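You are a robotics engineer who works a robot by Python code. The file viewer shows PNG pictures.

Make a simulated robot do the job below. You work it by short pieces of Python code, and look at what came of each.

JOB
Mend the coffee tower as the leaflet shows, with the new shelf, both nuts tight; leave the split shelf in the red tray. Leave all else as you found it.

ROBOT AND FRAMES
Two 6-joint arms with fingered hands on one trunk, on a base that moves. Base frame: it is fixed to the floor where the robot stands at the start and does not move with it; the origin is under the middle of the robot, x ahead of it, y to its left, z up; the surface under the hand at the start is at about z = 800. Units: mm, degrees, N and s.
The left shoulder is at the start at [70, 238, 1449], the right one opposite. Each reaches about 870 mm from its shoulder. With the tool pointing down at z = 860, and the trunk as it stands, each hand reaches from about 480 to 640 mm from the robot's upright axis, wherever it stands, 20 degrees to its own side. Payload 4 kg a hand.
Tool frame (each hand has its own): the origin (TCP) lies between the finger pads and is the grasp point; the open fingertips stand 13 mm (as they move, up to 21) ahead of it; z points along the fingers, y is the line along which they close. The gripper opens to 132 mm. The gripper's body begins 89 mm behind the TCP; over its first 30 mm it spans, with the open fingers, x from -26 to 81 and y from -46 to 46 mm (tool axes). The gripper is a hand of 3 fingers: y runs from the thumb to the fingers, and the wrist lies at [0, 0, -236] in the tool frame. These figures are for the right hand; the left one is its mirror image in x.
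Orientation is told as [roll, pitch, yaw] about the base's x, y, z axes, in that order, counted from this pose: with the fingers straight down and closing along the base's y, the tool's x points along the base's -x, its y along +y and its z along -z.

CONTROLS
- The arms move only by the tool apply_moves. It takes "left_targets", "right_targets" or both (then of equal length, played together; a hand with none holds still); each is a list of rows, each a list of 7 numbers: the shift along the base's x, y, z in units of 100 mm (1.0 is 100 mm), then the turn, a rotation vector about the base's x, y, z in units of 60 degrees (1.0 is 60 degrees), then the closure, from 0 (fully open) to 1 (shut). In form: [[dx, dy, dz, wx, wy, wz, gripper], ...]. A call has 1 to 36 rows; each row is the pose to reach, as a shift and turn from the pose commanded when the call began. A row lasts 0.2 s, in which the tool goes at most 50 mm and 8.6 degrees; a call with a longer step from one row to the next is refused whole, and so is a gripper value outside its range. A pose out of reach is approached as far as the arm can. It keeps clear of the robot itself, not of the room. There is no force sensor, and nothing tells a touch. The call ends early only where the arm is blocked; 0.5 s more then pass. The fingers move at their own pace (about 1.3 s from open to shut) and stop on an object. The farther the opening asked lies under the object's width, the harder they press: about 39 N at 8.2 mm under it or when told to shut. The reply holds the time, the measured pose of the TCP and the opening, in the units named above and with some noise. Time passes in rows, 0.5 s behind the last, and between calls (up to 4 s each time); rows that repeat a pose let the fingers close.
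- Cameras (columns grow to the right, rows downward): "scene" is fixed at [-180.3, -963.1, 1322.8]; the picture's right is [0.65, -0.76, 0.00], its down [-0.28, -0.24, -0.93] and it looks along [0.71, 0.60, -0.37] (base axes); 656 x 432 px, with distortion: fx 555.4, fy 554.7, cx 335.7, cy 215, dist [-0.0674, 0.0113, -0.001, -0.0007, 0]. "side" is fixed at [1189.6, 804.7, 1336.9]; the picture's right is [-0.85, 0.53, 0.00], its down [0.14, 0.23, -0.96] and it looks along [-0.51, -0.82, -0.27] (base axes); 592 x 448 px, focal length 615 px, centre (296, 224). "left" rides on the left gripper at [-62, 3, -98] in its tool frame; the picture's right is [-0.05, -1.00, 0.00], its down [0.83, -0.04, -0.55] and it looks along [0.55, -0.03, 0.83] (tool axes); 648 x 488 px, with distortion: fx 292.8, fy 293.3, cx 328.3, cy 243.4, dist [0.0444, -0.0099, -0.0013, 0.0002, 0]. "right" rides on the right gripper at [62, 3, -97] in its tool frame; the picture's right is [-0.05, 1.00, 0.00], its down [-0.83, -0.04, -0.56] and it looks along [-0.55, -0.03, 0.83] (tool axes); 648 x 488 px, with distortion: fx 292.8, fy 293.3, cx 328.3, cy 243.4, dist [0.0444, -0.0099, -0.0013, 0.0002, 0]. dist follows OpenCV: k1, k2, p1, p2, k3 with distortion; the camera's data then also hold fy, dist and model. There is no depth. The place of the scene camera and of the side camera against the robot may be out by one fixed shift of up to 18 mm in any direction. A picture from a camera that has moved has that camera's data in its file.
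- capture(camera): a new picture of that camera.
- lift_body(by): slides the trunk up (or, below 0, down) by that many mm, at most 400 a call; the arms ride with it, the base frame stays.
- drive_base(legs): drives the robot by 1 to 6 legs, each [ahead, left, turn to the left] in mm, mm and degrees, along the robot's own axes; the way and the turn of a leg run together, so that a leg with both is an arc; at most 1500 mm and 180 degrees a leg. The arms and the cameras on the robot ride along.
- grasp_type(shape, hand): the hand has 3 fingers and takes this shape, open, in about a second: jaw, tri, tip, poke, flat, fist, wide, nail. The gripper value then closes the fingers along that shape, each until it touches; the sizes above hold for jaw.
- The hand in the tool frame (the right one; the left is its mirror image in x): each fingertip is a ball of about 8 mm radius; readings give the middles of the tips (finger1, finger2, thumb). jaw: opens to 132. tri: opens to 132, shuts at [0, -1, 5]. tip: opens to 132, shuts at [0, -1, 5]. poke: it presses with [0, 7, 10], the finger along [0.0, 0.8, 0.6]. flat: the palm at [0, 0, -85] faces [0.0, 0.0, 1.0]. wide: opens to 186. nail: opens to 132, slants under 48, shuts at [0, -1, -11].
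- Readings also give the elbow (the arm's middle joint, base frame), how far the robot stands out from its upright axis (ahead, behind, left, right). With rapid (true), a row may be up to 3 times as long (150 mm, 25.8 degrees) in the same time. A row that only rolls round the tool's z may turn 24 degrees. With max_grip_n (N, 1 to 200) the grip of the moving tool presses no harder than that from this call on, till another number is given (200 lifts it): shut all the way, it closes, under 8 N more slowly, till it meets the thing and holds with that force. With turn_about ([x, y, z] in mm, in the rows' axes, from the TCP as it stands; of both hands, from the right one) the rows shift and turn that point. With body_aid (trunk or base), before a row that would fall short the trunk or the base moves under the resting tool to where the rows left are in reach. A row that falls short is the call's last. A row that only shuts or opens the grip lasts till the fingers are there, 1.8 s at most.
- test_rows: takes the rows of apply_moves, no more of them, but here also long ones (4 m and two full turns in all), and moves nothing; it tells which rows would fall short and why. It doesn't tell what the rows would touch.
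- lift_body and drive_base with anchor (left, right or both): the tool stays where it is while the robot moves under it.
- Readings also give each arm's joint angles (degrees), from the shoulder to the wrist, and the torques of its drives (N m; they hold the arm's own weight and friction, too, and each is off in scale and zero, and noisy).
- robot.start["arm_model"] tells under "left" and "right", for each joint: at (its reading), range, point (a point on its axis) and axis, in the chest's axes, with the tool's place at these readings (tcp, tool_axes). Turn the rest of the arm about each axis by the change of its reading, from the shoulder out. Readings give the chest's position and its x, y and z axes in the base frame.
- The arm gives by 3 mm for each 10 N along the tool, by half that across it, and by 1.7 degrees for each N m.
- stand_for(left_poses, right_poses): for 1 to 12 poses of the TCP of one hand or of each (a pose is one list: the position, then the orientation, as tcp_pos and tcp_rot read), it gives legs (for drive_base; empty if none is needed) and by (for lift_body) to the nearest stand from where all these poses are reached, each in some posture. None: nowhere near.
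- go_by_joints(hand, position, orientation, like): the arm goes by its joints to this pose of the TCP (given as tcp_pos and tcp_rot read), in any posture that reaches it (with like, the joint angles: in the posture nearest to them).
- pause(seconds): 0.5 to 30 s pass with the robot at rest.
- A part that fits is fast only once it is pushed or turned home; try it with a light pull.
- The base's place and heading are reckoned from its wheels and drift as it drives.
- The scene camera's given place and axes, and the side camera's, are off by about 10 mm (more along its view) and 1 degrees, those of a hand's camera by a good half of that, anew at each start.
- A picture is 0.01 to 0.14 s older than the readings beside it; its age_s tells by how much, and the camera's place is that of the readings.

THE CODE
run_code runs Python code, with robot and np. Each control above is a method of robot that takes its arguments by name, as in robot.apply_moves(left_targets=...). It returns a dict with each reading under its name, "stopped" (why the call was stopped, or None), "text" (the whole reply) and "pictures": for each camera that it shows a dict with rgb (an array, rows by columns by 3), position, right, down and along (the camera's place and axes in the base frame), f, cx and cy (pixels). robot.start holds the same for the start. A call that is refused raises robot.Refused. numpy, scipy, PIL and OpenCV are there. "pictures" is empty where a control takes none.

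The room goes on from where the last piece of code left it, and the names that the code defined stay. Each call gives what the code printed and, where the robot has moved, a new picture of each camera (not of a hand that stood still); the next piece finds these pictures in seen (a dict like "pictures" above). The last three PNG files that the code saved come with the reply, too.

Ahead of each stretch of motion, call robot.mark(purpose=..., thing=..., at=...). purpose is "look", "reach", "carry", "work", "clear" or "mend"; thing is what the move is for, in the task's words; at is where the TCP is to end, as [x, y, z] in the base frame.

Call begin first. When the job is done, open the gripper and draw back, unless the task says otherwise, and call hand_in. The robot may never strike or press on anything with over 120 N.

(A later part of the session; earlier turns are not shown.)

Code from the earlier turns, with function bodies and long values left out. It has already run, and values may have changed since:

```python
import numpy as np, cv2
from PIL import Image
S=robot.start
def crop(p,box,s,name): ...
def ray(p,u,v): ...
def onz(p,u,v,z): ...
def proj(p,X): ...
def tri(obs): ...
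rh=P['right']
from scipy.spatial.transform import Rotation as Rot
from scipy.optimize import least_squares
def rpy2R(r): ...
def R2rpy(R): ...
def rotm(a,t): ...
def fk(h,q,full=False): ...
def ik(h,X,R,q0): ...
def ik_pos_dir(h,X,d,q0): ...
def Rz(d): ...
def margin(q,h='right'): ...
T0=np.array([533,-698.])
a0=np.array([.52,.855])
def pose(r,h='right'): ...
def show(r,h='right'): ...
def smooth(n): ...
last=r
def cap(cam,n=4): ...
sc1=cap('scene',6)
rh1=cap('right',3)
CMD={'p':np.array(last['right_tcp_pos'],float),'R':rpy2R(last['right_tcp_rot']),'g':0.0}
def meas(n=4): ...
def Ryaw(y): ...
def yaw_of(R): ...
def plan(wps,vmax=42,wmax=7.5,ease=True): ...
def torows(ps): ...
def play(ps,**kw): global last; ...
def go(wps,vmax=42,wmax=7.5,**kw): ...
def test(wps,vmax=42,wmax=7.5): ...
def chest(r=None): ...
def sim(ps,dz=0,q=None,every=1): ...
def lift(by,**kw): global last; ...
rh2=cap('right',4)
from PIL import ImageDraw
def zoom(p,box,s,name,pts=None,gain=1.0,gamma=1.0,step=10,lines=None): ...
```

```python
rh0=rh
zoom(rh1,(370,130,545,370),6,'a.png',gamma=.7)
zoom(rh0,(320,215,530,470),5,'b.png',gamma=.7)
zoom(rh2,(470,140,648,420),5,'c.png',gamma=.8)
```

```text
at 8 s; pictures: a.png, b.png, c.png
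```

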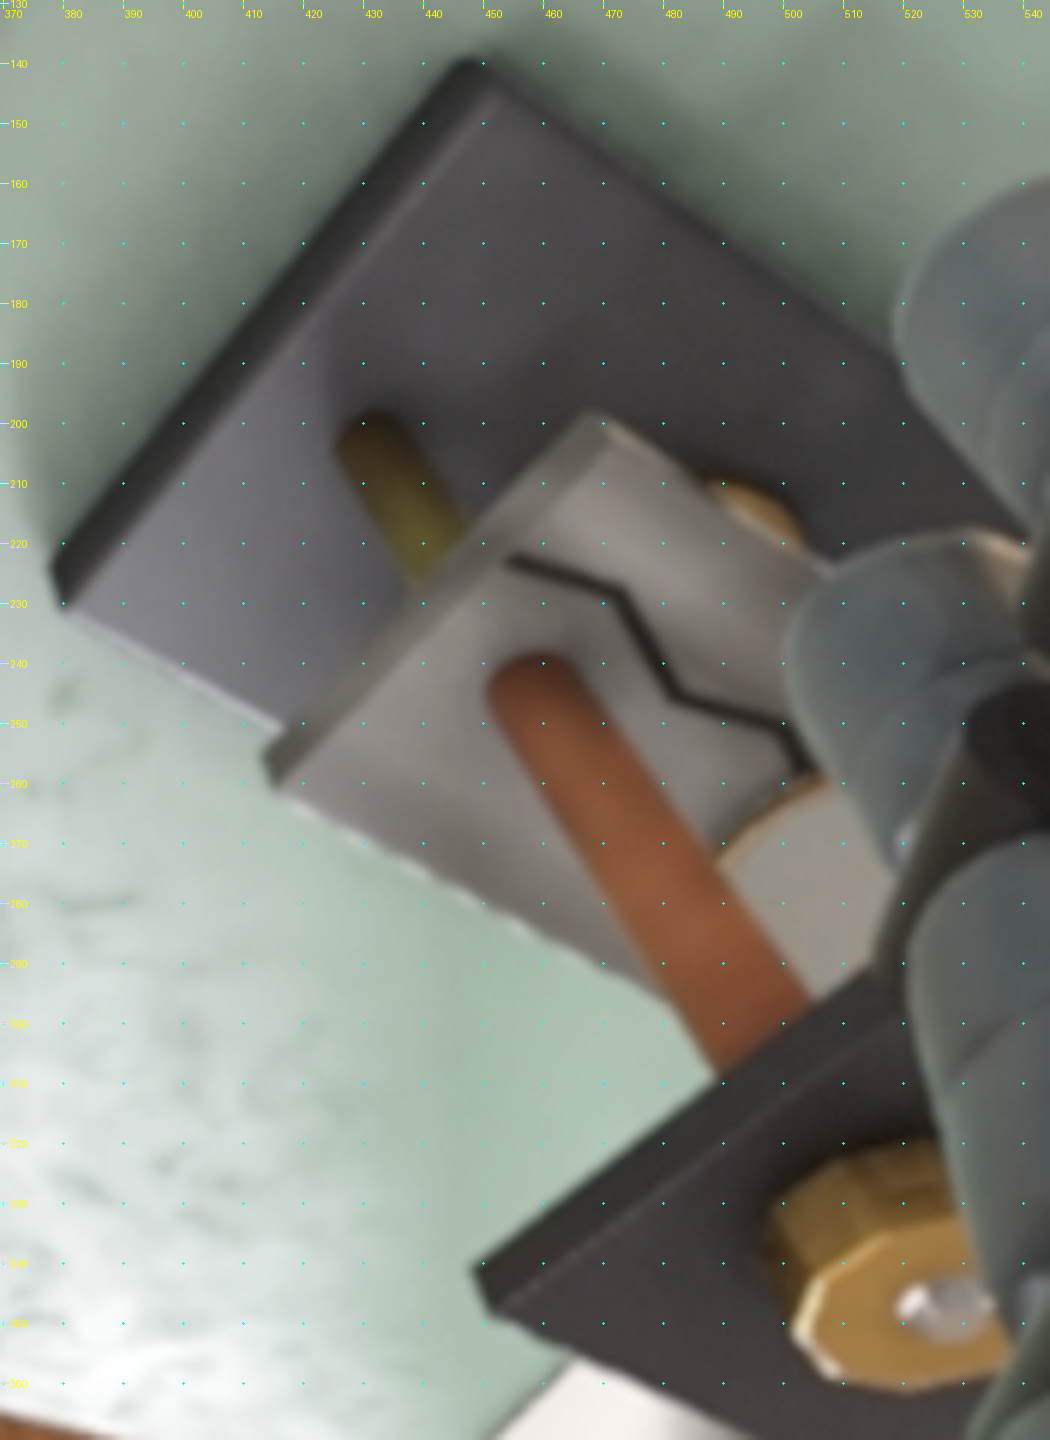

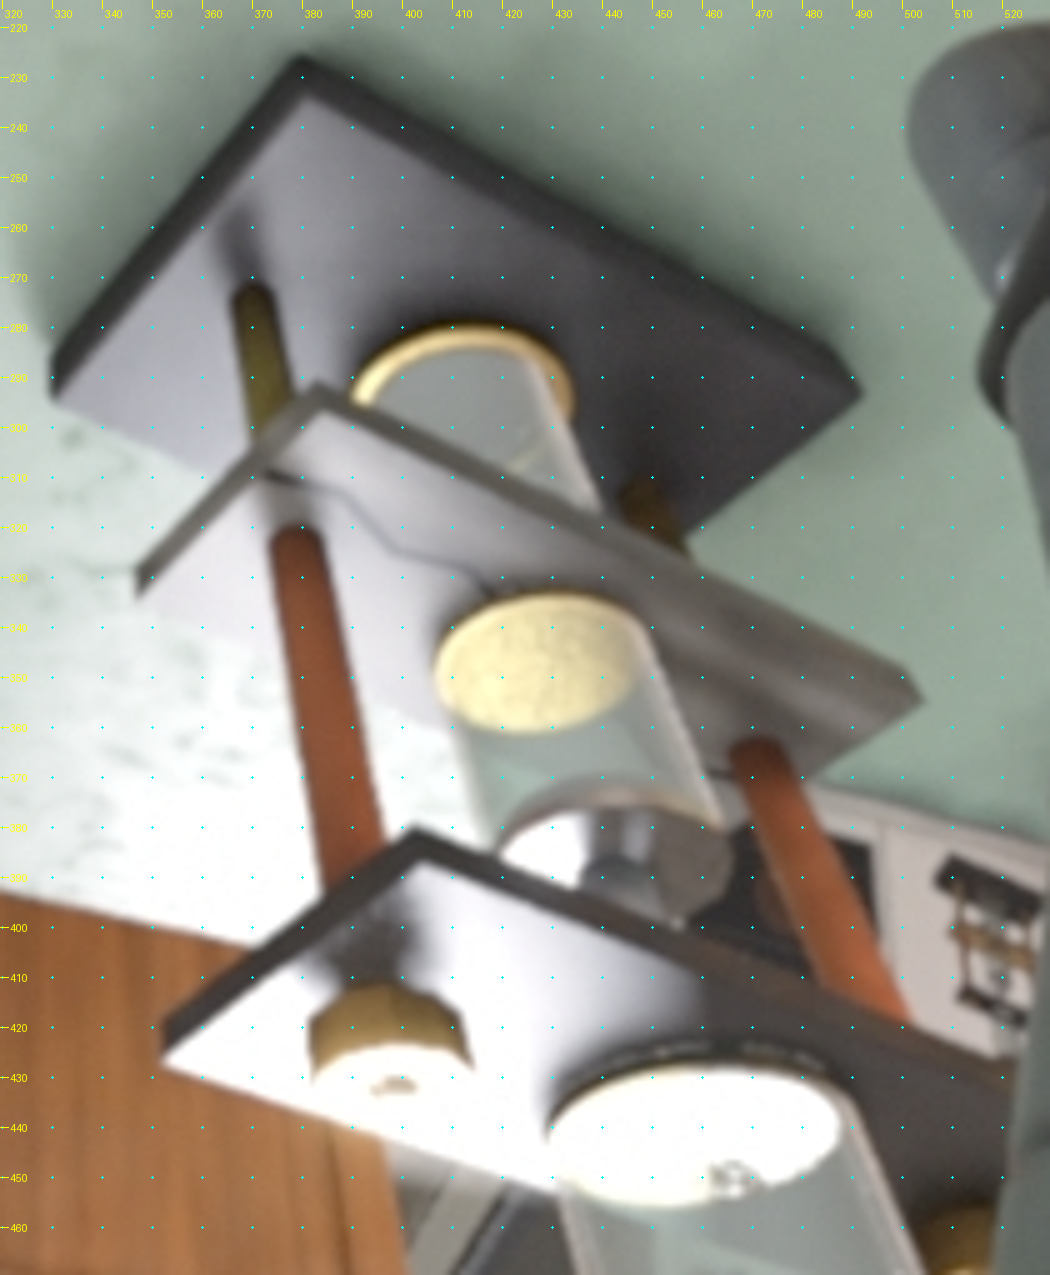

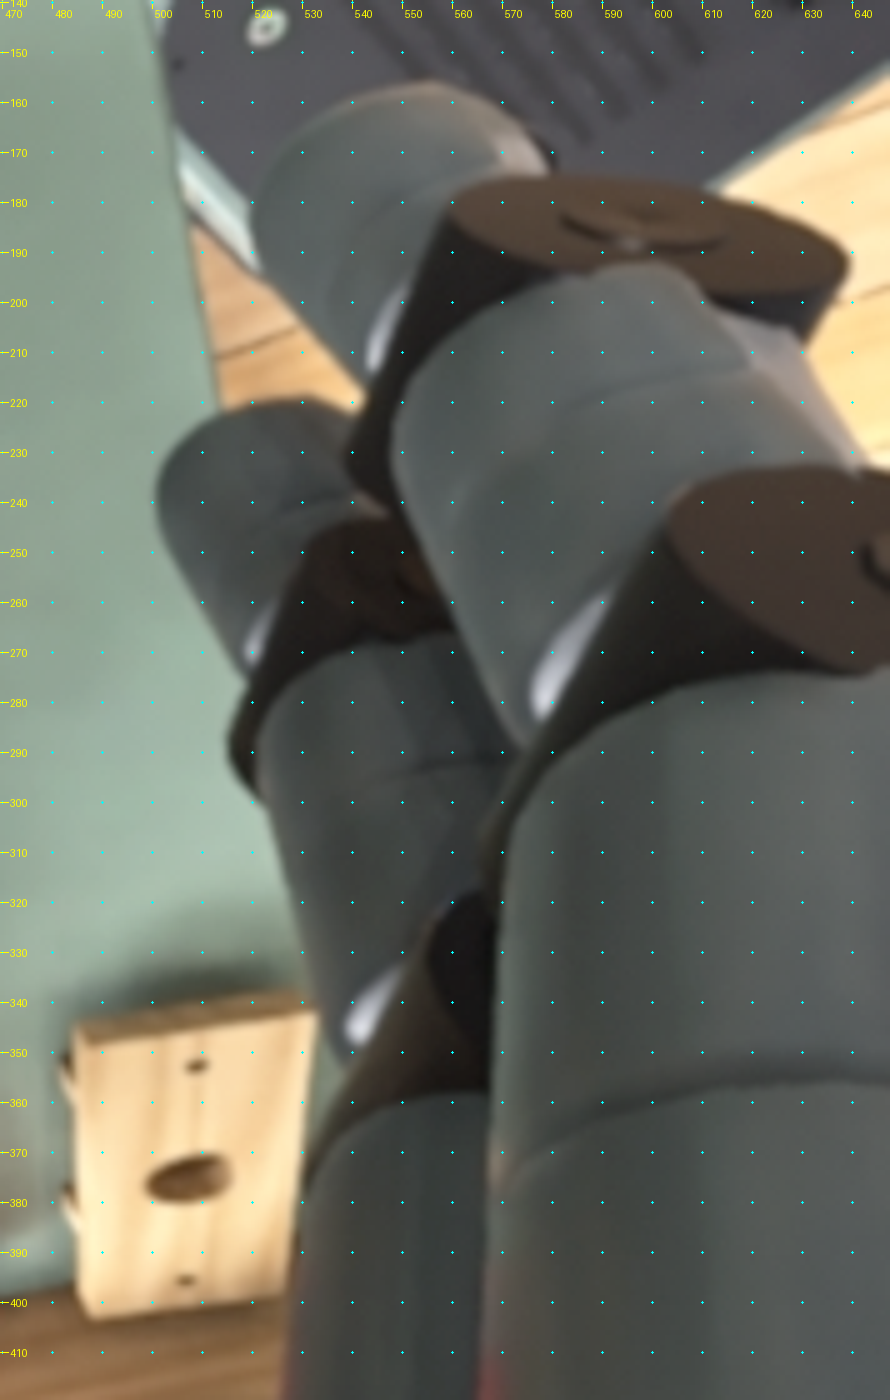

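```python
def camR(p): return np.stack([p['right'],p['down'],p['along']],1).astype(float)
def adj(p,d):
    """apply an offset in the camera's own axes: d=(tx,ty,tz mm, rx,ry,rz deg)"""
    q=dict(p);R=camR(p);u,_,vt=np.linalg.svd(R);R=u@vt
    q['position']=np.array(p['position'])+R@d[:3];R=R@Rot.from_rotvec(np.radians(d[3:6])).as_matrix()
    q['right'],q['down'],q['along']=R[:,0],R[:,1],R[:,2];return q
TP=dict(cx=533,cy=-696,psi=58.7,z0=800,Lb=205,Wb=135,hb=22,Lm=200,Wm=76,zm=916,tm=10,Lt=200,Wt=76,zt=1016,tt=6,s=75,zn=1034,zk=1121,
        nx=610,ny=-193,npsi=57,nz=828,ox=0,oy=0,ox2=0,oy2=0)
def tpt(t,n):
    a=np.array([np.cos(np.radians(t['psi'])),np.sin(np.radians(t['psi'])),0]);nn=np.array([a[1],-a[0],0]);c=np.array([t['cx'],t['cy'],0]);Z=np.array([0,0,1.])
    if n[:3]=='new':
        a=np.array([np.cos(np.radians(t['npsi'])),np.sin(np.radians(t['npsi'])),0]);nn=np.array([a[1],-a[0],0]);c=np.array([t['nx'],t['ny'],t['nz']])
        if len(n)==4: return c+a*t['s']*{'R':-1,'L':1,'C':0}[n[3]]
        return c+a*t['Lm']/2*(1 if n[3]=='L' else -1)+nn*t['Wm']/2*(1 if n[4]=='B' else -1)
    if n=='knob': return c+Z*t['zk']
    if n[:3]=='nut': return c+a*t['s']*(1 if n[3]=='L' else -1)+Z*t['zn']
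    k,tb,e,f=n
    L,W=t['L'+k],t['W'+k]
    z={'b':(t['z0']+t['hb'],t['z0']),'m':(t['zm'],t['zm']-t['tm']),'t':(t['zt'],t['zt']-t['tt'])}[k][tb=='_']
    o={'b':(0,0),'m':(t['ox'],t['oy']),'t':(t['ox2'],t['oy2'])}[k]
    return c+a*(o[0]+L/2*(1 if e=='L' else -1))+nn*(o[1]+W/2*(1 if f=='B' else -1))+Z*z
OBS=[('scene',sc1,0,{'b^RF':(500.5,396),'b^RB':(581.7,377.5),'b^LF':(431,318.7),'b_RF':(499,409.5),'b_RB':(579.5,390),'b_LF':(430.5,329),'m^RF':(522.3,331.7),'m^RB':(571.7,322),'m^LF':(452.7,268.5),'m_RF':(521.7,338),'m_RB':(571,328.3),
  't^RF':(532.7,258.7),'t^RB':(584.7,251),'t^LF':(458,207),'t_RF':(532.3,263),'t_RB':(584.3,255),'nutR':(550.5,238),'nutL':(487.7,200),'knob':(523.8,157.3),'newR':(308.4,253.3),'newL':(292.8,226.9),'newC':(300.2,239.3)}),
 ('right',rh2,.5,{'b^RF':(389,88.8),'b^RB':(274.3,125),'b_RF':(385,84),'b_RB':(278.5,119),'m^RF':(375.2,121.8),'m^RB':(290.5,147.8),'t^RF':(399.5,163),'t^RB':(272,198.5),'t^LF':(432,363.5),'nutR':(342.6,223.3),'knob':(390,446.5),
  'newR':(508.8,352.8),'newL':(506.8,395.6),'newC':(507.3,375.3),'newRF':(533.3,341.8),'newRB':(486.5,348.7),'newLB':(488,403.7)}),
 ('right',rh1,1,{'b^RF':(452,145),'b^RB':(379.8,231),'b_RF':(447.3,138.7),'b_RB':(377.5,223.5),'m^RF':(471,201.3),'m^RB':(415,261),'m_RF':(467.5,197.7),'m_RB':(412.7,255),'t^RB':(451.3,348.3),'t_RB':(447.7,341),'nutR':(526.5,347)}),
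 ('right',rh0,3,{'b^RF':(381,233.5),'b^RB':(330,294.5),'b^LF':(492.5,293.5),'b_RF':(379.7,225.3),'m^RF':(383.5,296.3),'m^RB':(347,334.5),'m^LF':(505,354.7),'t^RF':(404,386.3),'t^RB':(352,427),'t_RF':(402.7,379.7),'nutR':(398,431.5)})]
CAL={'scene':np.zeros(6),'right':np.zeros(6)}
def bundle(verbose=True):
    keys=list(TP);n=len(keys)
    x0=np.r_[[TP[k] for k in keys],CAL['scene'],CAL['right'],np.zeros(6*len(OBS))]
    def f(x,det=False):
        t=dict(zip(keys,x[:n]));cal={'scene':x[n:n+6],'right':x[n+6:n+12]};res=[]
        for i,(c,p,sg,o) in enumerate(OBS):
            e=x[n+12+6*i:n+18+6*i];q=adj(adj(p,cal[c]),e)
            d=proj(q,[tpt(t,k) for k in o])-np.array(list(o.values()))
            if det: print(c,i,'rms',np.sqrt((d**2).mean()).round(2),'e',e.round(2).tolist(),{k:v.round(1).tolist() for k,v in zip(o,d) if abs(v).max()>1})
            res+= [d.ravel()/.5,e/(np.array([1,1,1,.15,.15,.15])*max(sg,1e-3))]
        res+=[cal['scene']/[10,10,15,1,1,1],cal['right']/[4,4,5,.6,.6,.6],[t[k]/.7 for k in('ox','oy','ox2','oy2')],(x[:n]-x0[:n])/200]
        return np.concatenate(res)
    s=least_squares(f,x0,loss='soft_l1',f_scale=2)
    sd_=np.sqrt(np.diag(np.linalg.inv(s.jac.T@s.jac)))
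    TP.update(zip(keys,s.x[:n]));CAL['scene']=s.x[n:n+6];CAL['right']=s.x[n+6:n+12]
    if verbose:
        f(s.x,True);print({k:(round(float(TP[k]),1),round(float(e),1)) for k,e in zip(keys,sd_)});print({k:v.round(2).tolist() for k,v in CAL.items()},sd_[n:n+12].round(2).tolist())
bundle()
pT,RT=pose(last)
print(proj(rh2,[pT+RT@np.array(f) for f in last['right_fingertips']]),proj(adj(rh2,CAL['right']),[pT+RT@np.array(f) for f in last['right_fingertips']]))
```

```text
scene 0 rms 0.32 e [-0.0, -0.0, -0.0, 0.0, 0.0, 0.0] {}
right 1 rms 0.52 e [0.12, -0.08, 0.07, -0.0, 0.01, -0.05] {'b^RF': [-0.8, -1.1], 'b_RF': [0.2, 1.3], 'b_RB': [-0.9, 1.5]}
right 2 rms 0.55 e [-0.4, 0.6, -0.04, 0.02, -0.03, 0.14] {'b^RF': [0.7, -1.2], 'b_RF': [-1.0, 0.1], 'm^RF': [1.1, 1.2]}
right 3 rms 0.35 e [0.41, 0.06, -0.31, -0.14, -0.28, 0.27] {}
{'cx': (538.8, 3.6), 'cy': (-697.0, 2.6), 'psi': (55.7, 0.5), 'z0': (810.6, 7.8), 'Lb': (213.6, 3.1), 'Wb': (134.1, 1.9), 'hb': (21.7, 0.7), 'Lm': (198.5, 2.9), 'Wm': (78.5, 1.2), 'zm': (924.9, 6.7), 'tm': (9.9, 0.6), 'Lt': (197.3, 2.9), 'Wt': (78.9, 1.1), 'zt': (1032.3, 5.8), 'tt': (6.4, 0.4), 's': (77.3, 1.2), 'zn': (1046.6, 5.8), 'zk': (1133.6, 5.4), 'nx': (637.4, 6.6), 'ny': (-184.6, 8.8), 'npsi': (55.8, 0.5), 'nz': (842.3, 7.8), 'ox': (0.4, 0.5), 'oy': (-0.1, 0.3), 'ox2': (0.1, 0.5), 'oy2': (-0.3, 0.2)}
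{'scene': [-7.64, -2.93, -3.88, 0.9, 0.94, 0.59], 'right': [2.27, 5.04, 6.47, 0.0, -0.11, -0.38]} [5.25, 5.36, 8.27, 0.18, 0.44, 0.2, 2.84, 3.29, 4.65, 0.14, 0.27, 0.39]
[[525.7 190.7]
 [507.8 246.9]
 [142.6 236.4]] [[533.2 174.2]
 [513.  235.5]
 [126.6 221.5]]
at 8 s; pictures: none, as the robot has not moved
```

```python
CAMT=np.array([62,3,-97.])
def sync():
    p,R=pose(last);CMD['p']=p;CMD['R']=R
sync()
robot.mark(purpose='reach',thing='water tank on top of the tower',at=[539,-697,1102])
go([((520,-725,1103),Ryaw(50),0.1),((538.8,-697,1102),Ryaw(52),0.35)],vmax=35)
print(last['right_fingertips'])
rh3=cap('right',4);sc3=cap('scene',4);r3=last
pT,RT=pose(last);tips=[pT+RT@np.array(f) for f in last['right_fingertips']]
zoom(rh3,(130,60,530,420),3,'a.png',gamma=.7,step=20,pts=proj(adj(rh3,CAL['right']),tips+[tpt(TP,'knob'),tpt(TP,'nutL'),tpt(TP,'nutR')]))
zoom(sc3,(460,80,600,260),7,'b.png',gamma=.7,pts=proj(adj(sc3,CAL['scene']),tips))
```

```text
t 9.3 stop None pos [538.8, -699.4, 1101.6] rot [-0.1, 0.1, 52.2] w 92.1 q [7.4, 63.3, 0.0, 75.2, 62.2, -90.5, -155.2] chest [118.4, -77.9, 1488.8]
   err [ 0.  -2.4 -0.4] [-0.1 -0.   0.2]
[[11.8, 52.0, 4.9], [-12.1, 52.6, 5.0], [-0.5, -53.4, 5.4]]
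at 9 s; pictures: scene, right, side, a.png, b.png
```

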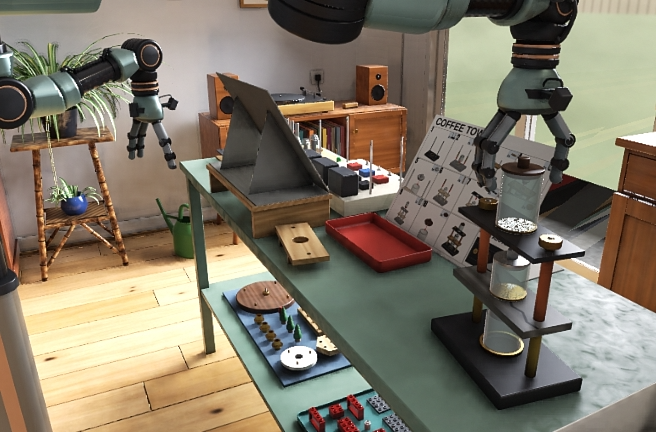

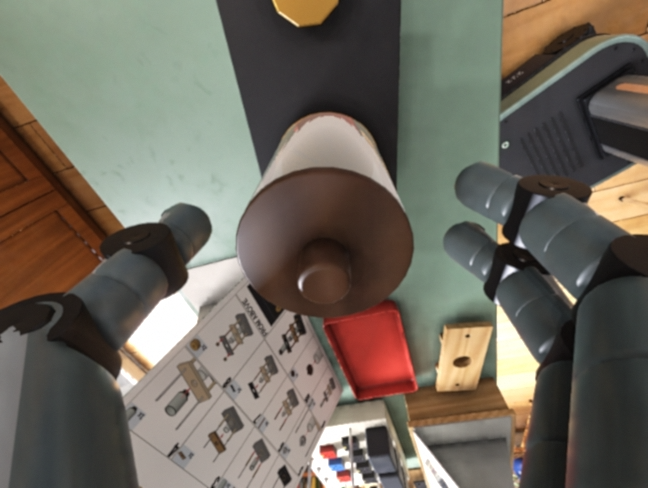

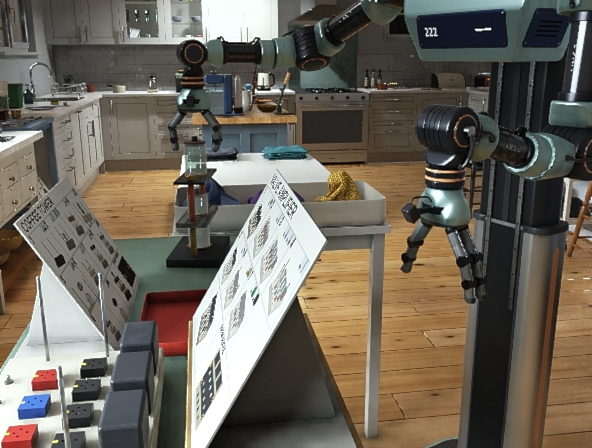

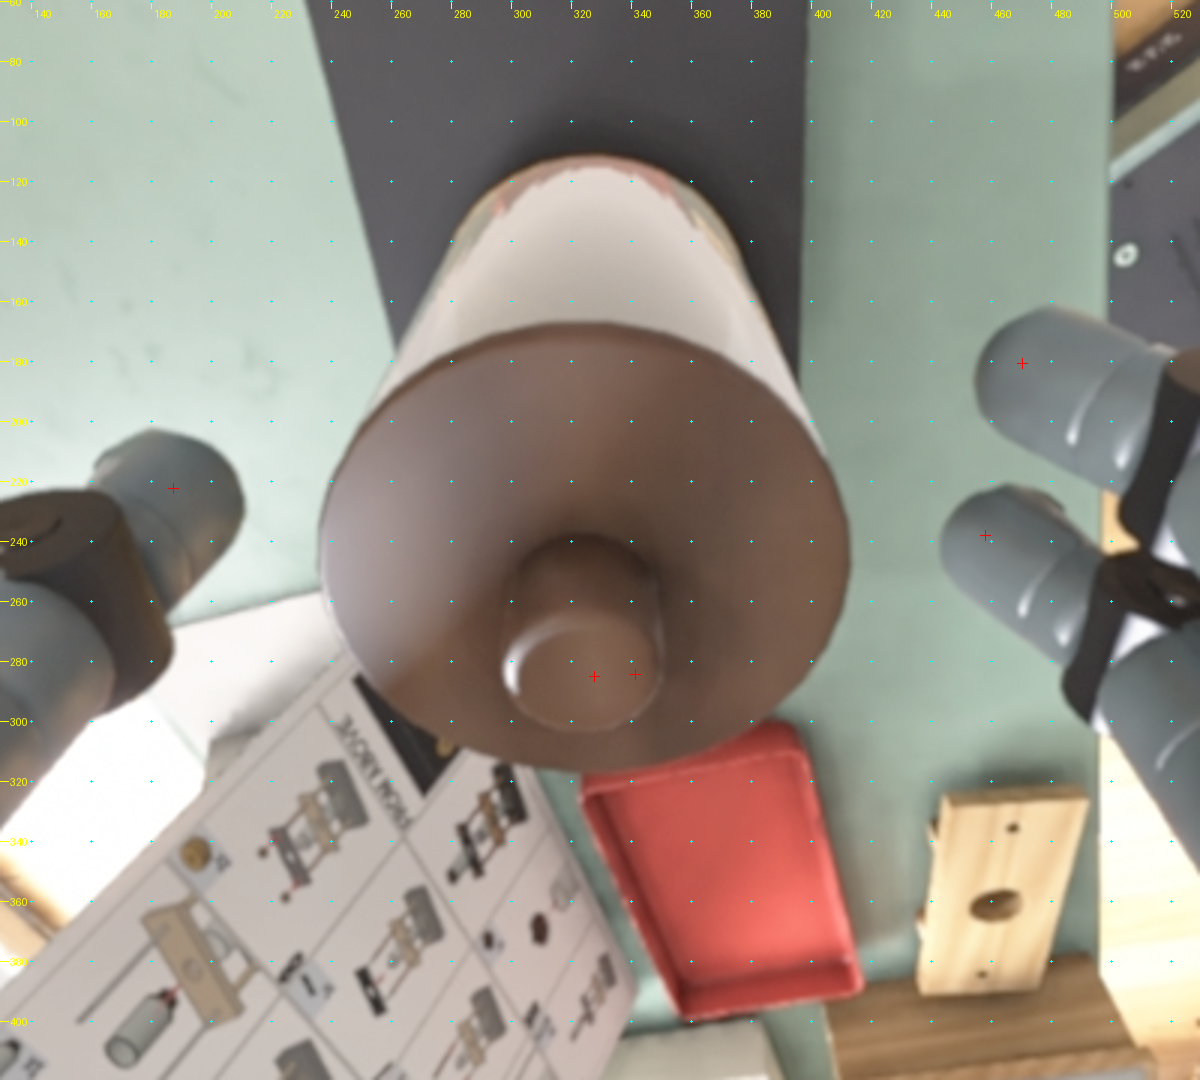

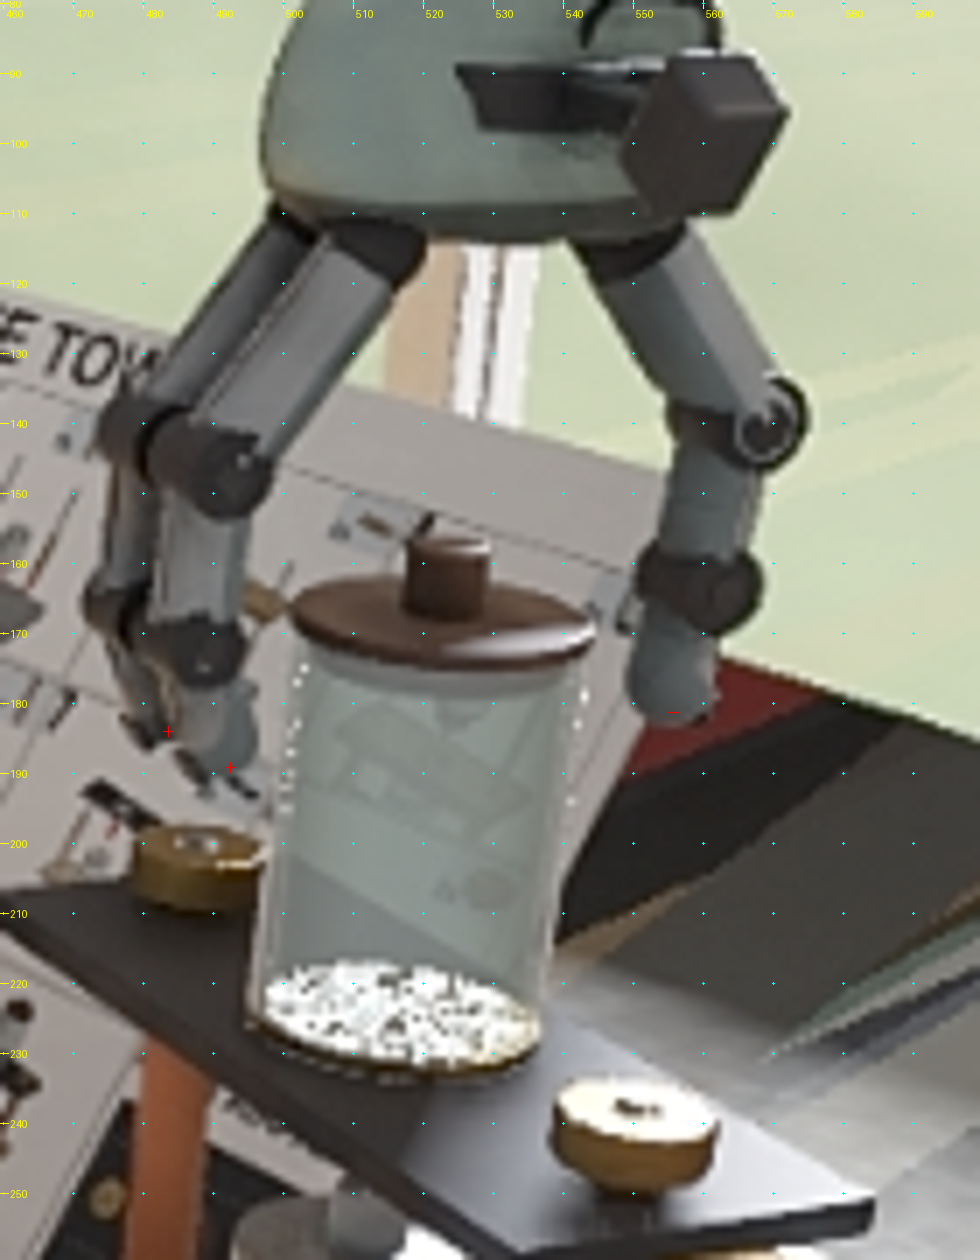

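```python
KNOWN=[]  # (obs index, world point, pixel, sigma)
def bundle(verbose=True):
    keys=list(TP);n=len(keys)
    x0=np.r_[[TP[k] for k in keys],CAL['scene'],CAL['right'],np.zeros(6*len(OBS))]
    def f(x,det=False):
        t=dict(zip(keys,x[:n]));cal={'scene':x[n:n+6],'right':x[n+6:n+12]};res=[]
        for i,(c,p,sg,o) in enumerate(OBS):
            e=x[n+12+6*i:n+18+6*i];q=adj(adj(p,cal[c]),e)
            d=proj(q,[tpt(t,k) for k in o])-np.array(list(o.values()))
            if det: print(c,i,'rms',np.sqrt((d**2).mean()).round(2),'e',e.round(2).tolist(),{k:v.round(1).tolist() for k,v in zip(o,d) if abs(v).max()>1})
            res+= [d.ravel()/.5,e/(np.array([1,1,1,.15,.15,.15])*max(sg,1e-3))]
        for c,p,X,uv,sg in KNOWN:
            d=proj(adj(p,cal[c]),X)-np.array(uv);res.append(d.ravel()/sg)
            if det: print('known',c,d.round(1).tolist())
        res+=[cal['scene']/[10,10,15,1,1,1],cal['right']/[4,4,5,.6,.6,.6],[t[k]/.7 for k in('ox','oy','ox2','oy2')],(x[:n]-x0[:n])/200]
        return np.concatenate(res)
    s=least_squares(f,x0,loss='soft_l1',f_scale=2)
    sd_=np.sqrt(np.diag(np.linalg.inv(s.jac.T@s.jac)))
    TP.update(zip(keys,s.x[:n]));CAL['scene']=s.x[n:n+6];CAL['right']=s.x[n+6:n+12]
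    if verbose:
        f(s.x,True);print({k:(round(float(TP[k]),1),round(float(e),1)) for k,e in zip(keys,sd_)});print({k:v.round(2).tolist() for k,v in CAL.items()},sd_[n:n+12].round(2).tolist())
def toolof(p):
    """TCP pose implied by a right-hand picture's (nominal) camera pose"""
    R=camR(p)@RCT.T;u,_,vt=np.linalg.svd(R);R=u@vt
    return np.array(p['position'])-R@CAMT,R
# nominal mount from readings
ms=[]
for r_ in (S,r3):
    if 'right' in r_['pictures']:
        p_,R_=pose(r_);pic=r_['pictures']['right'];ms.append((R_.T@(pic['position']-p_),R_.T@camR(pic)))
print([m[0] for m in ms]);print(np.round(ms[0][1],4).tolist(),np.round(ms[-1][1],4).tolist())
CAMT=np.mean([m[0] for m in ms],0);RCT=Rot.from_matrix([m[1] for m in ms]).mean().as_matrix()
pT,RT=toolof(rh3);print(pT,R2rpy(RT))
tips=[pT+RT@np.array(f) for f in [[12,52.3,5],[-12,52.3,5],[0,-53.4,5]]]
KNOWN+=[('right',rh3,tips,[(477,186),(463,241),(189,226)],2.0),('scene',sc3,[tips[0],tips[2]],[(490.3,183.7),(555.2,176.8)],1.0)]
OBS.append(('right',rh3,.4,{'knob':(323.5,283.8),'newR':(467.3,335.3),'newL':(457,384.3),'newC':(461.5,361.2),'newRF':(492.3,325.3),'newRB':(444,327.3),'newLB':(435.5,391.3),'newLF':(476,390)}))
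bundle()
```

```text
[array([ 60.5,   2.1, -98. ])]
[[-0.05, -0.829, -0.5569], [0.9988, -0.042, -0.0269], [-0.0011, -0.5576, 0.8302]] [[-0.05, -0.829, -0.5569], [0.9988, -0.042, -0.0269], [-0.0011, -0.5576, 0.8302]]
[ 537.7 -700.3 1100.3] [-0.2  0.3 52.1]
scene 0 rms 0.35 e [-0.0, -0.0, -0.0, 0.0, -0.0, -0.0] {}
right 1 rms 0.52 e [-0.15, -0.25, 0.43, 0.02, -0.03, -0.03] {'b^RF': [-0.7, -1.0], 'b_RF': [0.3, 1.4], 'b_RB': [-0.8, 1.6]}
right 2 rms 0.55 e [-1.11, 0.44, 0.35, 0.01, -0.11, 0.14] {'b^RF': [0.7, -1.1], 'm^RF': [1.1, 1.1]}
right 3 rms 0.36 e [1.05, -0.35, 0.05, -0.19, -0.36, 0.28] {}
right 4 rms 0.56 e [0.22, -0.02, -0.04, -0.0, 0.03, -0.01] {'newRB': [1.5, 0.7]}
known right [[1.3, -1.8], [0.7, 1.6], [-1.9, 1.7]]
known scene [[1.0, 2.5], [-0.6, 1.2]]
{'cx': (539.2, 0.8), 'cy': (-699.6, 0.7), 'psi': (55.2, 0.2), 'z0': (803.5, 2.5), 'Lb': (214.5, 1.3), 'Wb': (134.8, 0.9), 'hb': (21.8, 0.7), 'Lm': (199.2, 1.3), 'Wm': (79.2, 0.6), 'zm': (918.3, 1.8), 'tm': (10.0, 0.6), 'Lt': (197.7, 1.3), 'Wt': (79.4, 0.6), 'zt': (1026.3, 1.3), 'tt': (6.5, 0.4), 's': (77.2, 0.6), 'zn': (1040.6, 1.2), 'zk': (1128.4, 0.9), 'nx': (641.5, 2.5), 'ny': (-188.0, 3.8), 'npsi': (55.5, 0.3), 'nz': (835.8, 2.8), 'ox': (0.5, 0.5), 'oy': (-0.1, 0.3), 'ox2': (0.2, 0.5), 'oy2': (-0.3, 0.2)}
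{'scene': [-13.54, 0.98, -3.33, 0.81, 1.46, 0.8], 'right': [1.66, 1.13, 9.16, 0.09, -0.36, -0.05]} [3.58, 2.68, 3.96, 0.17, 0.24, 0.14, 0.54, 0.53, 0.88, 0.11, 0.15, 0.2]
at 9 s; pictures: none, as the robot has not moved
```

```python
CAMT=np.array([62,3,-97.])
pT,RT=toolof(rh3);tips=[pT+RT@np.array(f) for f in [[12,52.3,5],[-12,52.3,5],[0,-53.4,5]]]
KNOWN[:]=[('right',rh3,tips,[(477,186),(463,241),(189,226)],2.0),('scene',sc3,[tips[0],tips[2]],[(490.3,183.7),(555.2,176.8)],1.0)]
bundle(False);print({k:round(float(v),1) for k,v in TP.items()},CAL,pT)
def resync():
    p=cap('right',4);CMD['p'],CMD['R']=toolof(p);return p
CMD['p'],CMD['R']=pT,RT
C=np.array([TP['cx'],TP['cy'],0])
robot.mark(purpose='reach',thing='water tank',at=[float(C[0]),float(C[1]),1096])
g1=C+[0,0,1096];Rg=Ryaw(52)
play([(g1,Rg,0.45),(g1,Rg,1.0),(g1,Rg,1.0)],max_grip_n=18)
print(last['right_fingertips'])
rh4=cap('right',3);TANK_GRIP=toolof(rh4);print(TANK_GRIP[0],R2rpy(TANK_GRIP[1]))
robot.mark(purpose='carry',thing='water tank, out of the top plate',at=[float(C[0]),float(C[1]),1128])
go([(g1+[0,0,32],None,None)],vmax=10)
sc4=cap('scene',4)
zoom(sc4,(460,80,600,290),6,'b.png',gamma=.7)
```

```text
{'cx': 540.9, 'cy': -699.0, 'psi': 55.4, 'z0': 803.4, 'Lb': 215.2, 'Wb': 135.2, 'hb': 21.9, 'Lm': 199.7, 'Wm': 79.4, 'zm': 918.6, 'tm': 10.0, 'Lt': 198.3, 'Wt': 79.6, 'zt': 1026.9, 'tt': 6.5, 's': 77.4, 'zn': 1041.3, 'zk': 1129.3, 'nx': 642.4, 'ny': -185.6, 'npsi': 55.7, 'nz': 835.8, 'ox': 0.5, 'oy': -0.1, 'ox2': 0.2, 'oy2': -0.3} {'scene': array([-12.2,  -0. ,  -4.9,   0.8,   1.3,   0.8]), 'right': array([ 0.7,  2.9,  9. ,  0.1, -0.3, -0.2])} [ 539.3 -699.7 1101.3]
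t 11.9 stop None pos [539.6, -698.1, 1096.1] rot [0.0, -0.3, 52.1] w 49.3 q [7.6, 62.4, 0.0, 74.4, 61.8, -89.9, -155.8] chest [118.3, -78.1, 1488.7]
   err [-1.3  0.9  0.1] [ 0.2 -0.2  0.1]
[[11.7, 28.8, 4.2], [-11.9, 30.5, 5.2], [-0.3, -35.4, 4.7]]
[ 541.8 -697.5 1095.9] [-0.2 -0.3 51.9]
t 13.3 stop None pos [540.2, -698.5, 1128.4] rot [0.0, -0.3, 52.1] w 49.3 q [7.1, 66.8, 0.0, 77.5, 66.1, -91.7, -153.5] chest [118.3, -78.2, 1488.8]
   err [-0.7  0.5  0.4] [ 0.2 -0.2  0.1]
at 13 s; pictures: scene, right, side, b.png
```

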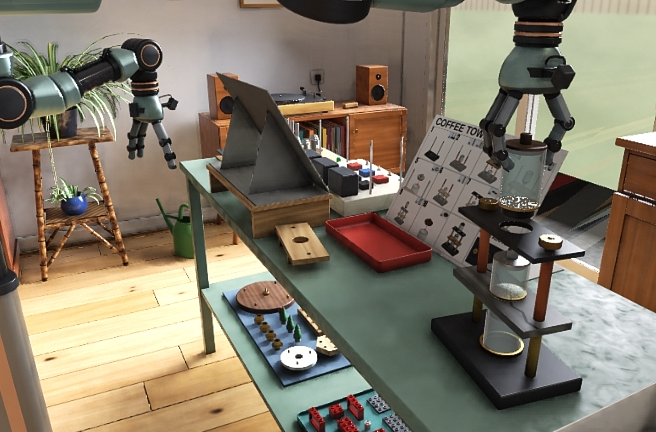

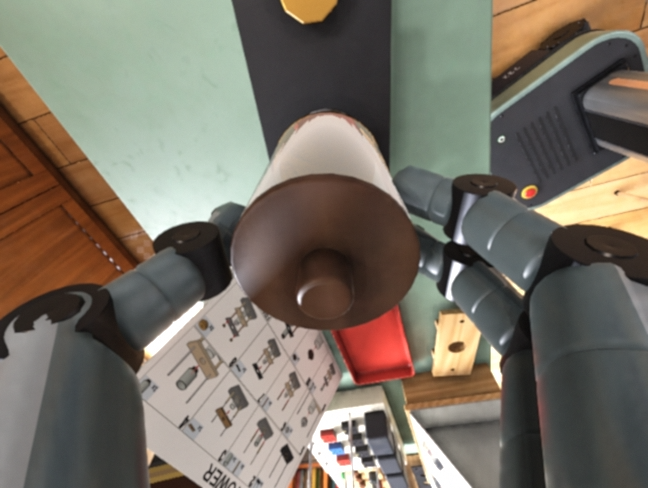

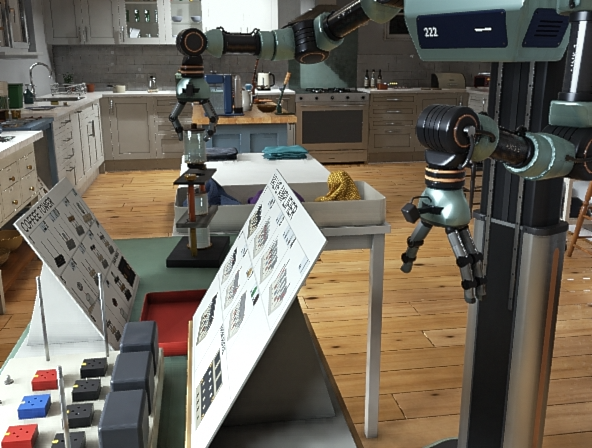

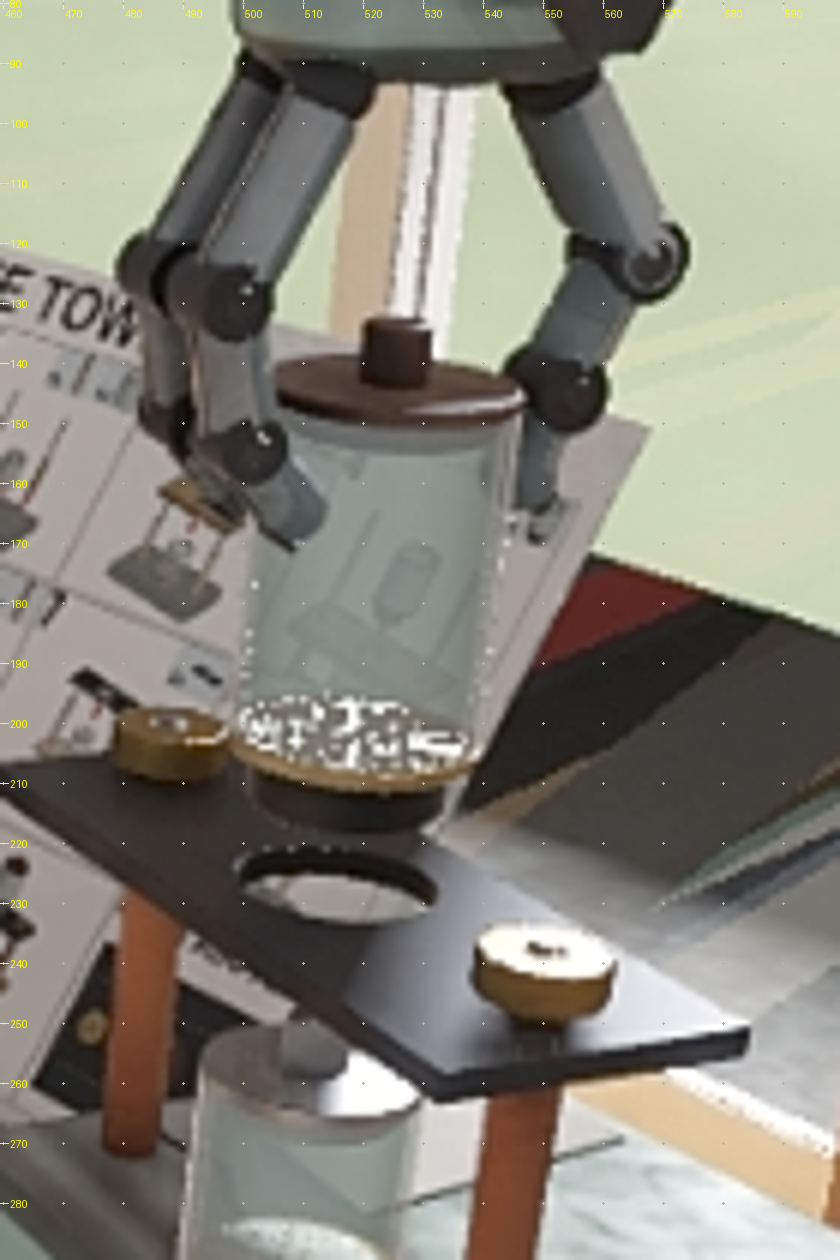

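```python
def SC(p): return adj(p,CAL['scene'])
def RH(p): return adj(p,CAL['right'])
z0=TP['z0']
e1,e2=onz(SC(sc1),180,162,z0),onz(SC(sc1),406,416,z0);print(e1,e2,onz(SC(sc1),300,310,z0))
print(onz(RH(rh2),478,20,z0),onz(RH(rh2),513,220,z0),onz(RH(rh3),502,60,z0),onz(RH(rh3),496,300,z0))
Vv=(e1-e2)/np.linalg.norm(e1-e2);Uu=np.array([Vv[1],-Vv[0],0]);print(Uu.round(3).tolist(),e1@Uu)
def W(u,v,z): return Uu*u+Vv*v+np.array([0,0,z])
def UV(X): return np.array([X@Uu,X@Vv,X[2]])
for n in ['b_LF','b_RF','b_LB','b_RB','newRF','newRB','newLF','newLB']: print(n,UV(tpt(TP,n)))
for n,uv_s,uv_r in [('trayLF',(325.5,222),(417.5,389.5)),('trayLB',(374,212),(356.5,398.5)),('trayRB',(432,249),(322.5,322.5)),('trayRF',(380,262),(397,305))]:
    X,e=tri([(SC(sc1),*uv_s),(RH(rh3),*uv_r)]);print(n,X,UV(X),e)
print('leaf',UV(onz(SC(sc1),385,217,z0)),UV(onz(SC(sc1),463,269,z0)), UV(onz(RH(rh2),316,301,z0)))
```

```text
[948.  669.  803.4] [ 335.2 -654.6  803.4] [ 455.2 -352.7  803.4]
[ 322.6 -715.4  803.4] [ 431.  -471.8  803.4] [ 370.6 -605.4  803.4] [ 525.5 -260.   803.4]
[0.907, -0.42, 0.0] 579.1947309656894
b_LF [ 736.2 -289.5  803.4]
b_RF [ 699.6 -501.5  803.4]
b_LB [ 869.5 -312.5  803.4]
b_RB [ 832.9 -524.5  803.4]
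newRF [605.3   9.5 835.8]
newRB [683.6  -3.6 835.8]
newLF [638.2 206.5 835.8]
newLB [716.6 193.4 835.8]
trayLF [ 757.4 -162.   837.3] [755.4 171.1 837.3] [1.55768016580891, 1.5576801658088912]
trayLB [ 874.  -222.   841.8] [886.4 165.7 841.8] [0.9618381301346525, 0.9618381301345591]
trayRB [ 778.3 -441.2  835. ] [891.7 -73.4 835. ] [0.4206820824193479, 0.42068208241936256]
trayRF [ 652.8 -393.3  837. ] [757.6 -82.6 837. ] [1.0365699577640717, 1.0365699577642171]
leaf [944.8 206.6 803.4] [ 932.7 -130.   803.4] [ 934.4 -225.3  803.4]
at 13 s; pictures: none, as the robot has not moved
```

```python
PT=W(815,-185,0);print(PT)
wps=[((572,-652,1137),Ryaw(48),None),((610,-597,1132),Ryaw(42),None),((642,-545,1080),Ryaw(35),None),(PT+[0,0,990],Ryaw(25),None),(PT+[0,0,898],Ryaw(20),None),(PT+[0,0,880],None,None,8)]
sim(plan(wps,38));test(wps,38)
```

```text
[ 661.9 -510.3    0. ]
0 [ 551.  -683.7 1130.9] 51 [  11.9   62.3   77.3   60.5  -95.8 -151.9] 0.0
1 [ 571.1 -653.3 1136.7] 48 [  16.7   57.    79.7   54.9 -100.9 -146.8] 0.0
2 [ 592.  -623.  1134.4] 45 [  21.    50.5   80.4   48.2 -104.7 -142.3] 0.0
3 [ 612.1 -593.6 1128.6] 42 [  24.5   44.2   80.2   41.6 -107.3 -138.5] 0.0
4 [ 626.8 -569.6 1104.6] 38 [  25.6   38.4   78.3   35.7 -106.3 -135.8] 0.0
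5 [ 641.6 -545.7 1080.7] 35 [  26.9   33.    75.4   30.1 -104.5 -133.1] 0.0
6 [ 649.2 -532.4 1047.2] 31 [  27.    29.2   71.1   26.2 -100.3 -130.5] 0.0
7 [ 656.7 -519.3 1013.5] 28 [  27.7   25.7   65.6   22.7  -95.4 -127.8] 0.0
8 [ 661.9 -510.3  978.7] 24 [  28.8   22.9   58.8   19.9  -89.7 -125.9] 0.0
9 [ 661.9 -510.3  941.8] 22 [  30.4   21.2   49.9   18.4  -82.6 -125.9] 0.0
10 [ 661.9 -510.3  904.9] 20 [  34.2   19.6   37.3   16.8  -73.8 -126.4] 0.0
11 [ 661.9 -510.3  891.7] 20 [  36.7   19.    30.6   16.2  -69.7 -127.3] 0.0
12 [ 661.9 -510.3  883.9] 20 [  39.    18.7   25.2   15.7  -66.6 -128.3] 0.0
13 [ 661.9 -510.3  880. ] 20 [  40.6   18.5   21.5   15.5  -64.5 -128.9] 0.0
every row is in reach
right fingertips at the last pose, as now bent (base frame): [[640.0, -485.0, 875.0], [662.0, -475.0, 875.0], [673.0, -542.0, 876.0]]
at 13 s; pictures: scene, side
```

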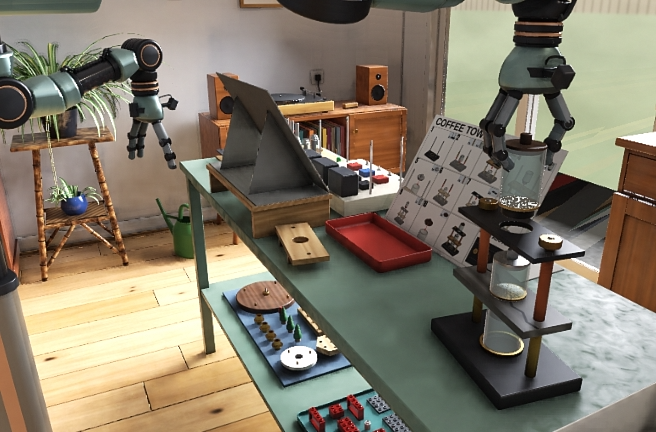

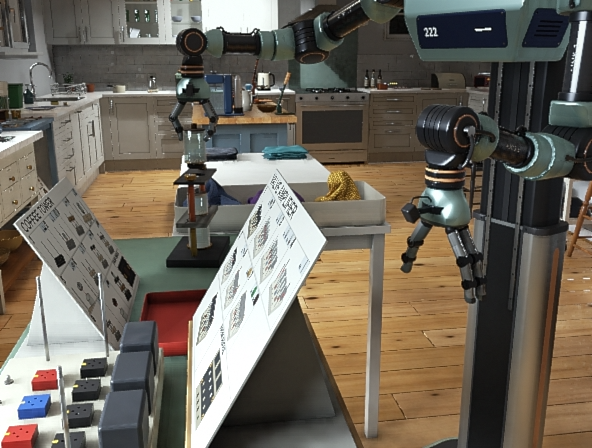

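```python
robot.mark(purpose='carry',thing='water tank, to a free spot on the table',at=[float(PT[0]),float(PT[1]),882])
go(wps[:4]+[(PT+[0,0,892],Ryaw(20),None)],38)
rh5=cap('right',4);sc5=cap('scene',4);print(toolof(rh5)[0],R2rpy(toolof(rh5)[1]),last['right_fingertips'],last['right_joint torques'])
pT,RT=toolof(rh5);tips=[pT+RT@np.array(f) for f in last['right_fingertips']]
zoom(sc5,(390,150,490,310),8,'b.png',gamma=.7,pts=proj(SC(sc5),tips+[pT+[0,0,33.3],pT-[0,0,81],[pT[0],pT[1],z0]]))
```

```text
t 16.3 stop None pos [659.3, -508.5, 890.7] rot [0.0, 0.1, 19.9] w 48.9 q [33.7, 19.1, 0.0, 36.0, 16.6, -71.7, -125.9] chest [118.1, -76.2, 1489.1]
   err [-2.6  1.8 -1.3] [-0.   0.1 -0.1]
[ 660.  -507.7  892.2] [-0.1  0.1 19.7] [[11.7, 28.8, 4.2], [-11.9, 30.5, 5.2], [-0.3, -35.4, 4.7]] [9.5, 6.78, -1.44, 5.05, -0.08, 0.04, 0.11]
at 16 s; pictures: scene, right, side, b.png
```

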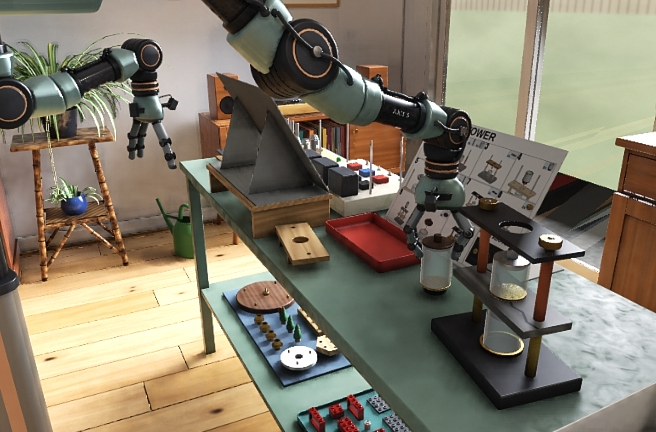

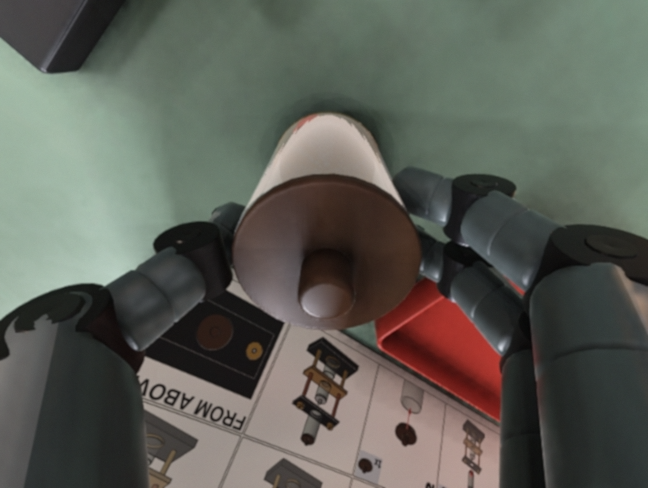

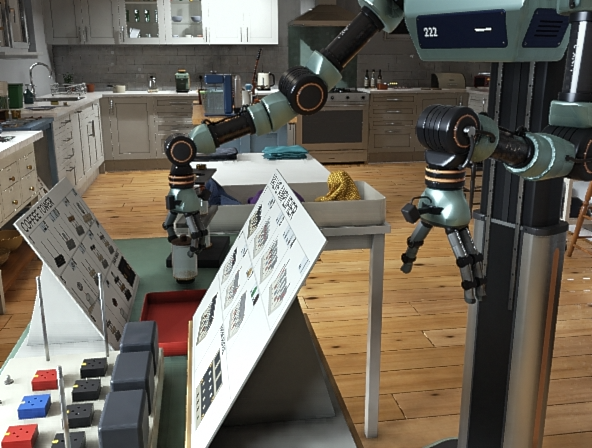

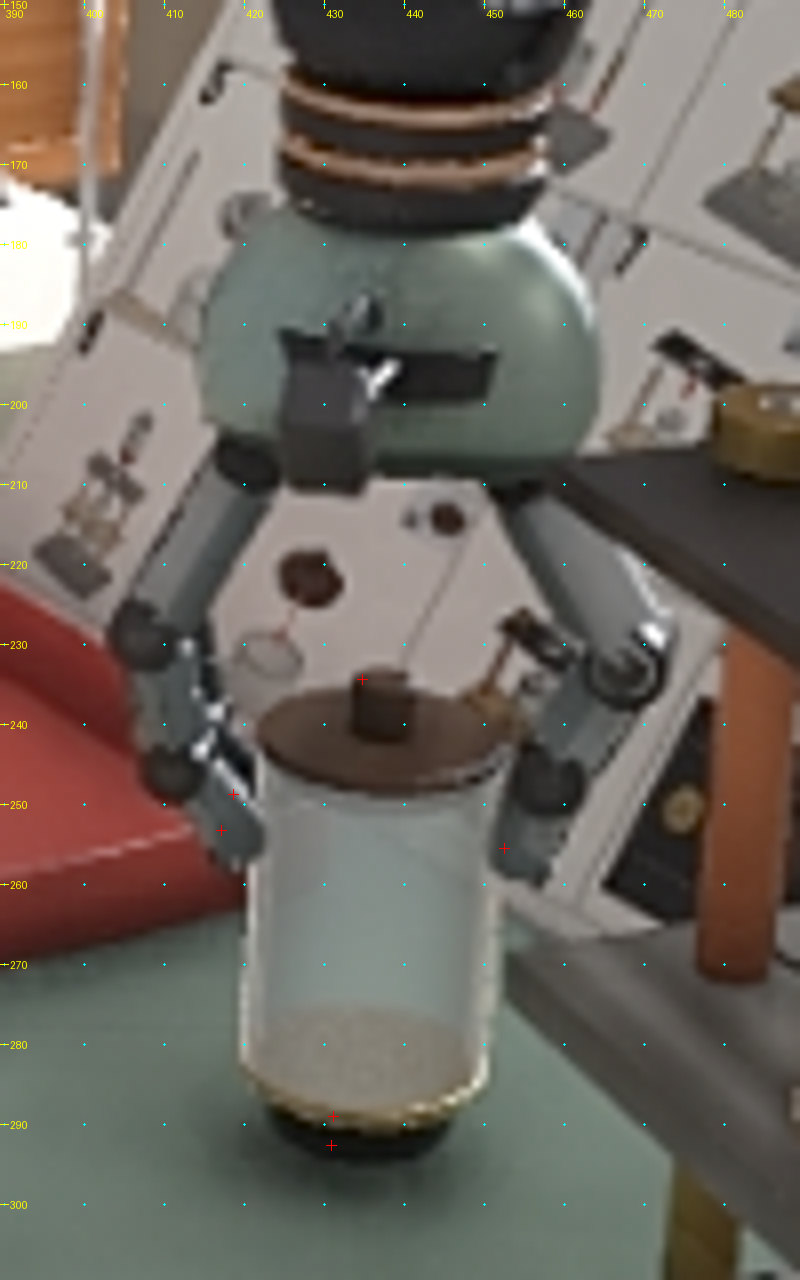

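```python
go([(PT+[0,0,880],None,None)],6)
rh6=cap('right',6);print(toolof(rh6)[0],R2rpy(toolof(rh6)[1]),last['right_fingertips'],last['right_joint torques'])
sc6=cap('scene',3)
a=zoom(rh5,(220,100,440,340),3,None,step=20);b=zoom(rh6,(220,100,440,340),3,None,step=20)
def side(ims,name):
    im=Image.new('RGB',(sum(i.width for i in ims),max(i.height for i in ims)));x=0
    for i in ims: im.paste(i,(x,0));x+=i.width
    im.save(name)
side([a,b],'a.png')
side([zoom(s_,(405,220,465,310),8,None,gamma=.7) for s_ in(sc5,sc6)],'b.png')
```

```text
t 17.3 stop None pos [660.5, -508.4, 884.2] rot [0.0, 0.0, 20.0] w 48.9 q [36.4, 18.7, 0.0, 29.8, 16.1, -68.2, -127.2] chest [118.0, -76.7, 1488.7]
   err [-1.4  1.9  4.2] [ 0.  0. -0.]
[ 661.9 -508.7  884.4] [-0.2 -0.  19.8] [[11.7, 28.8, 4.2], [-11.9, 30.5, 5.2], [-0.3, -35.4, 4.7]] [9.04, 4.54, -0.95, 3.78, -0.21, 0.38, -0.02]
at 17 s; pictures: scene, right, side, a.png, b.png
```

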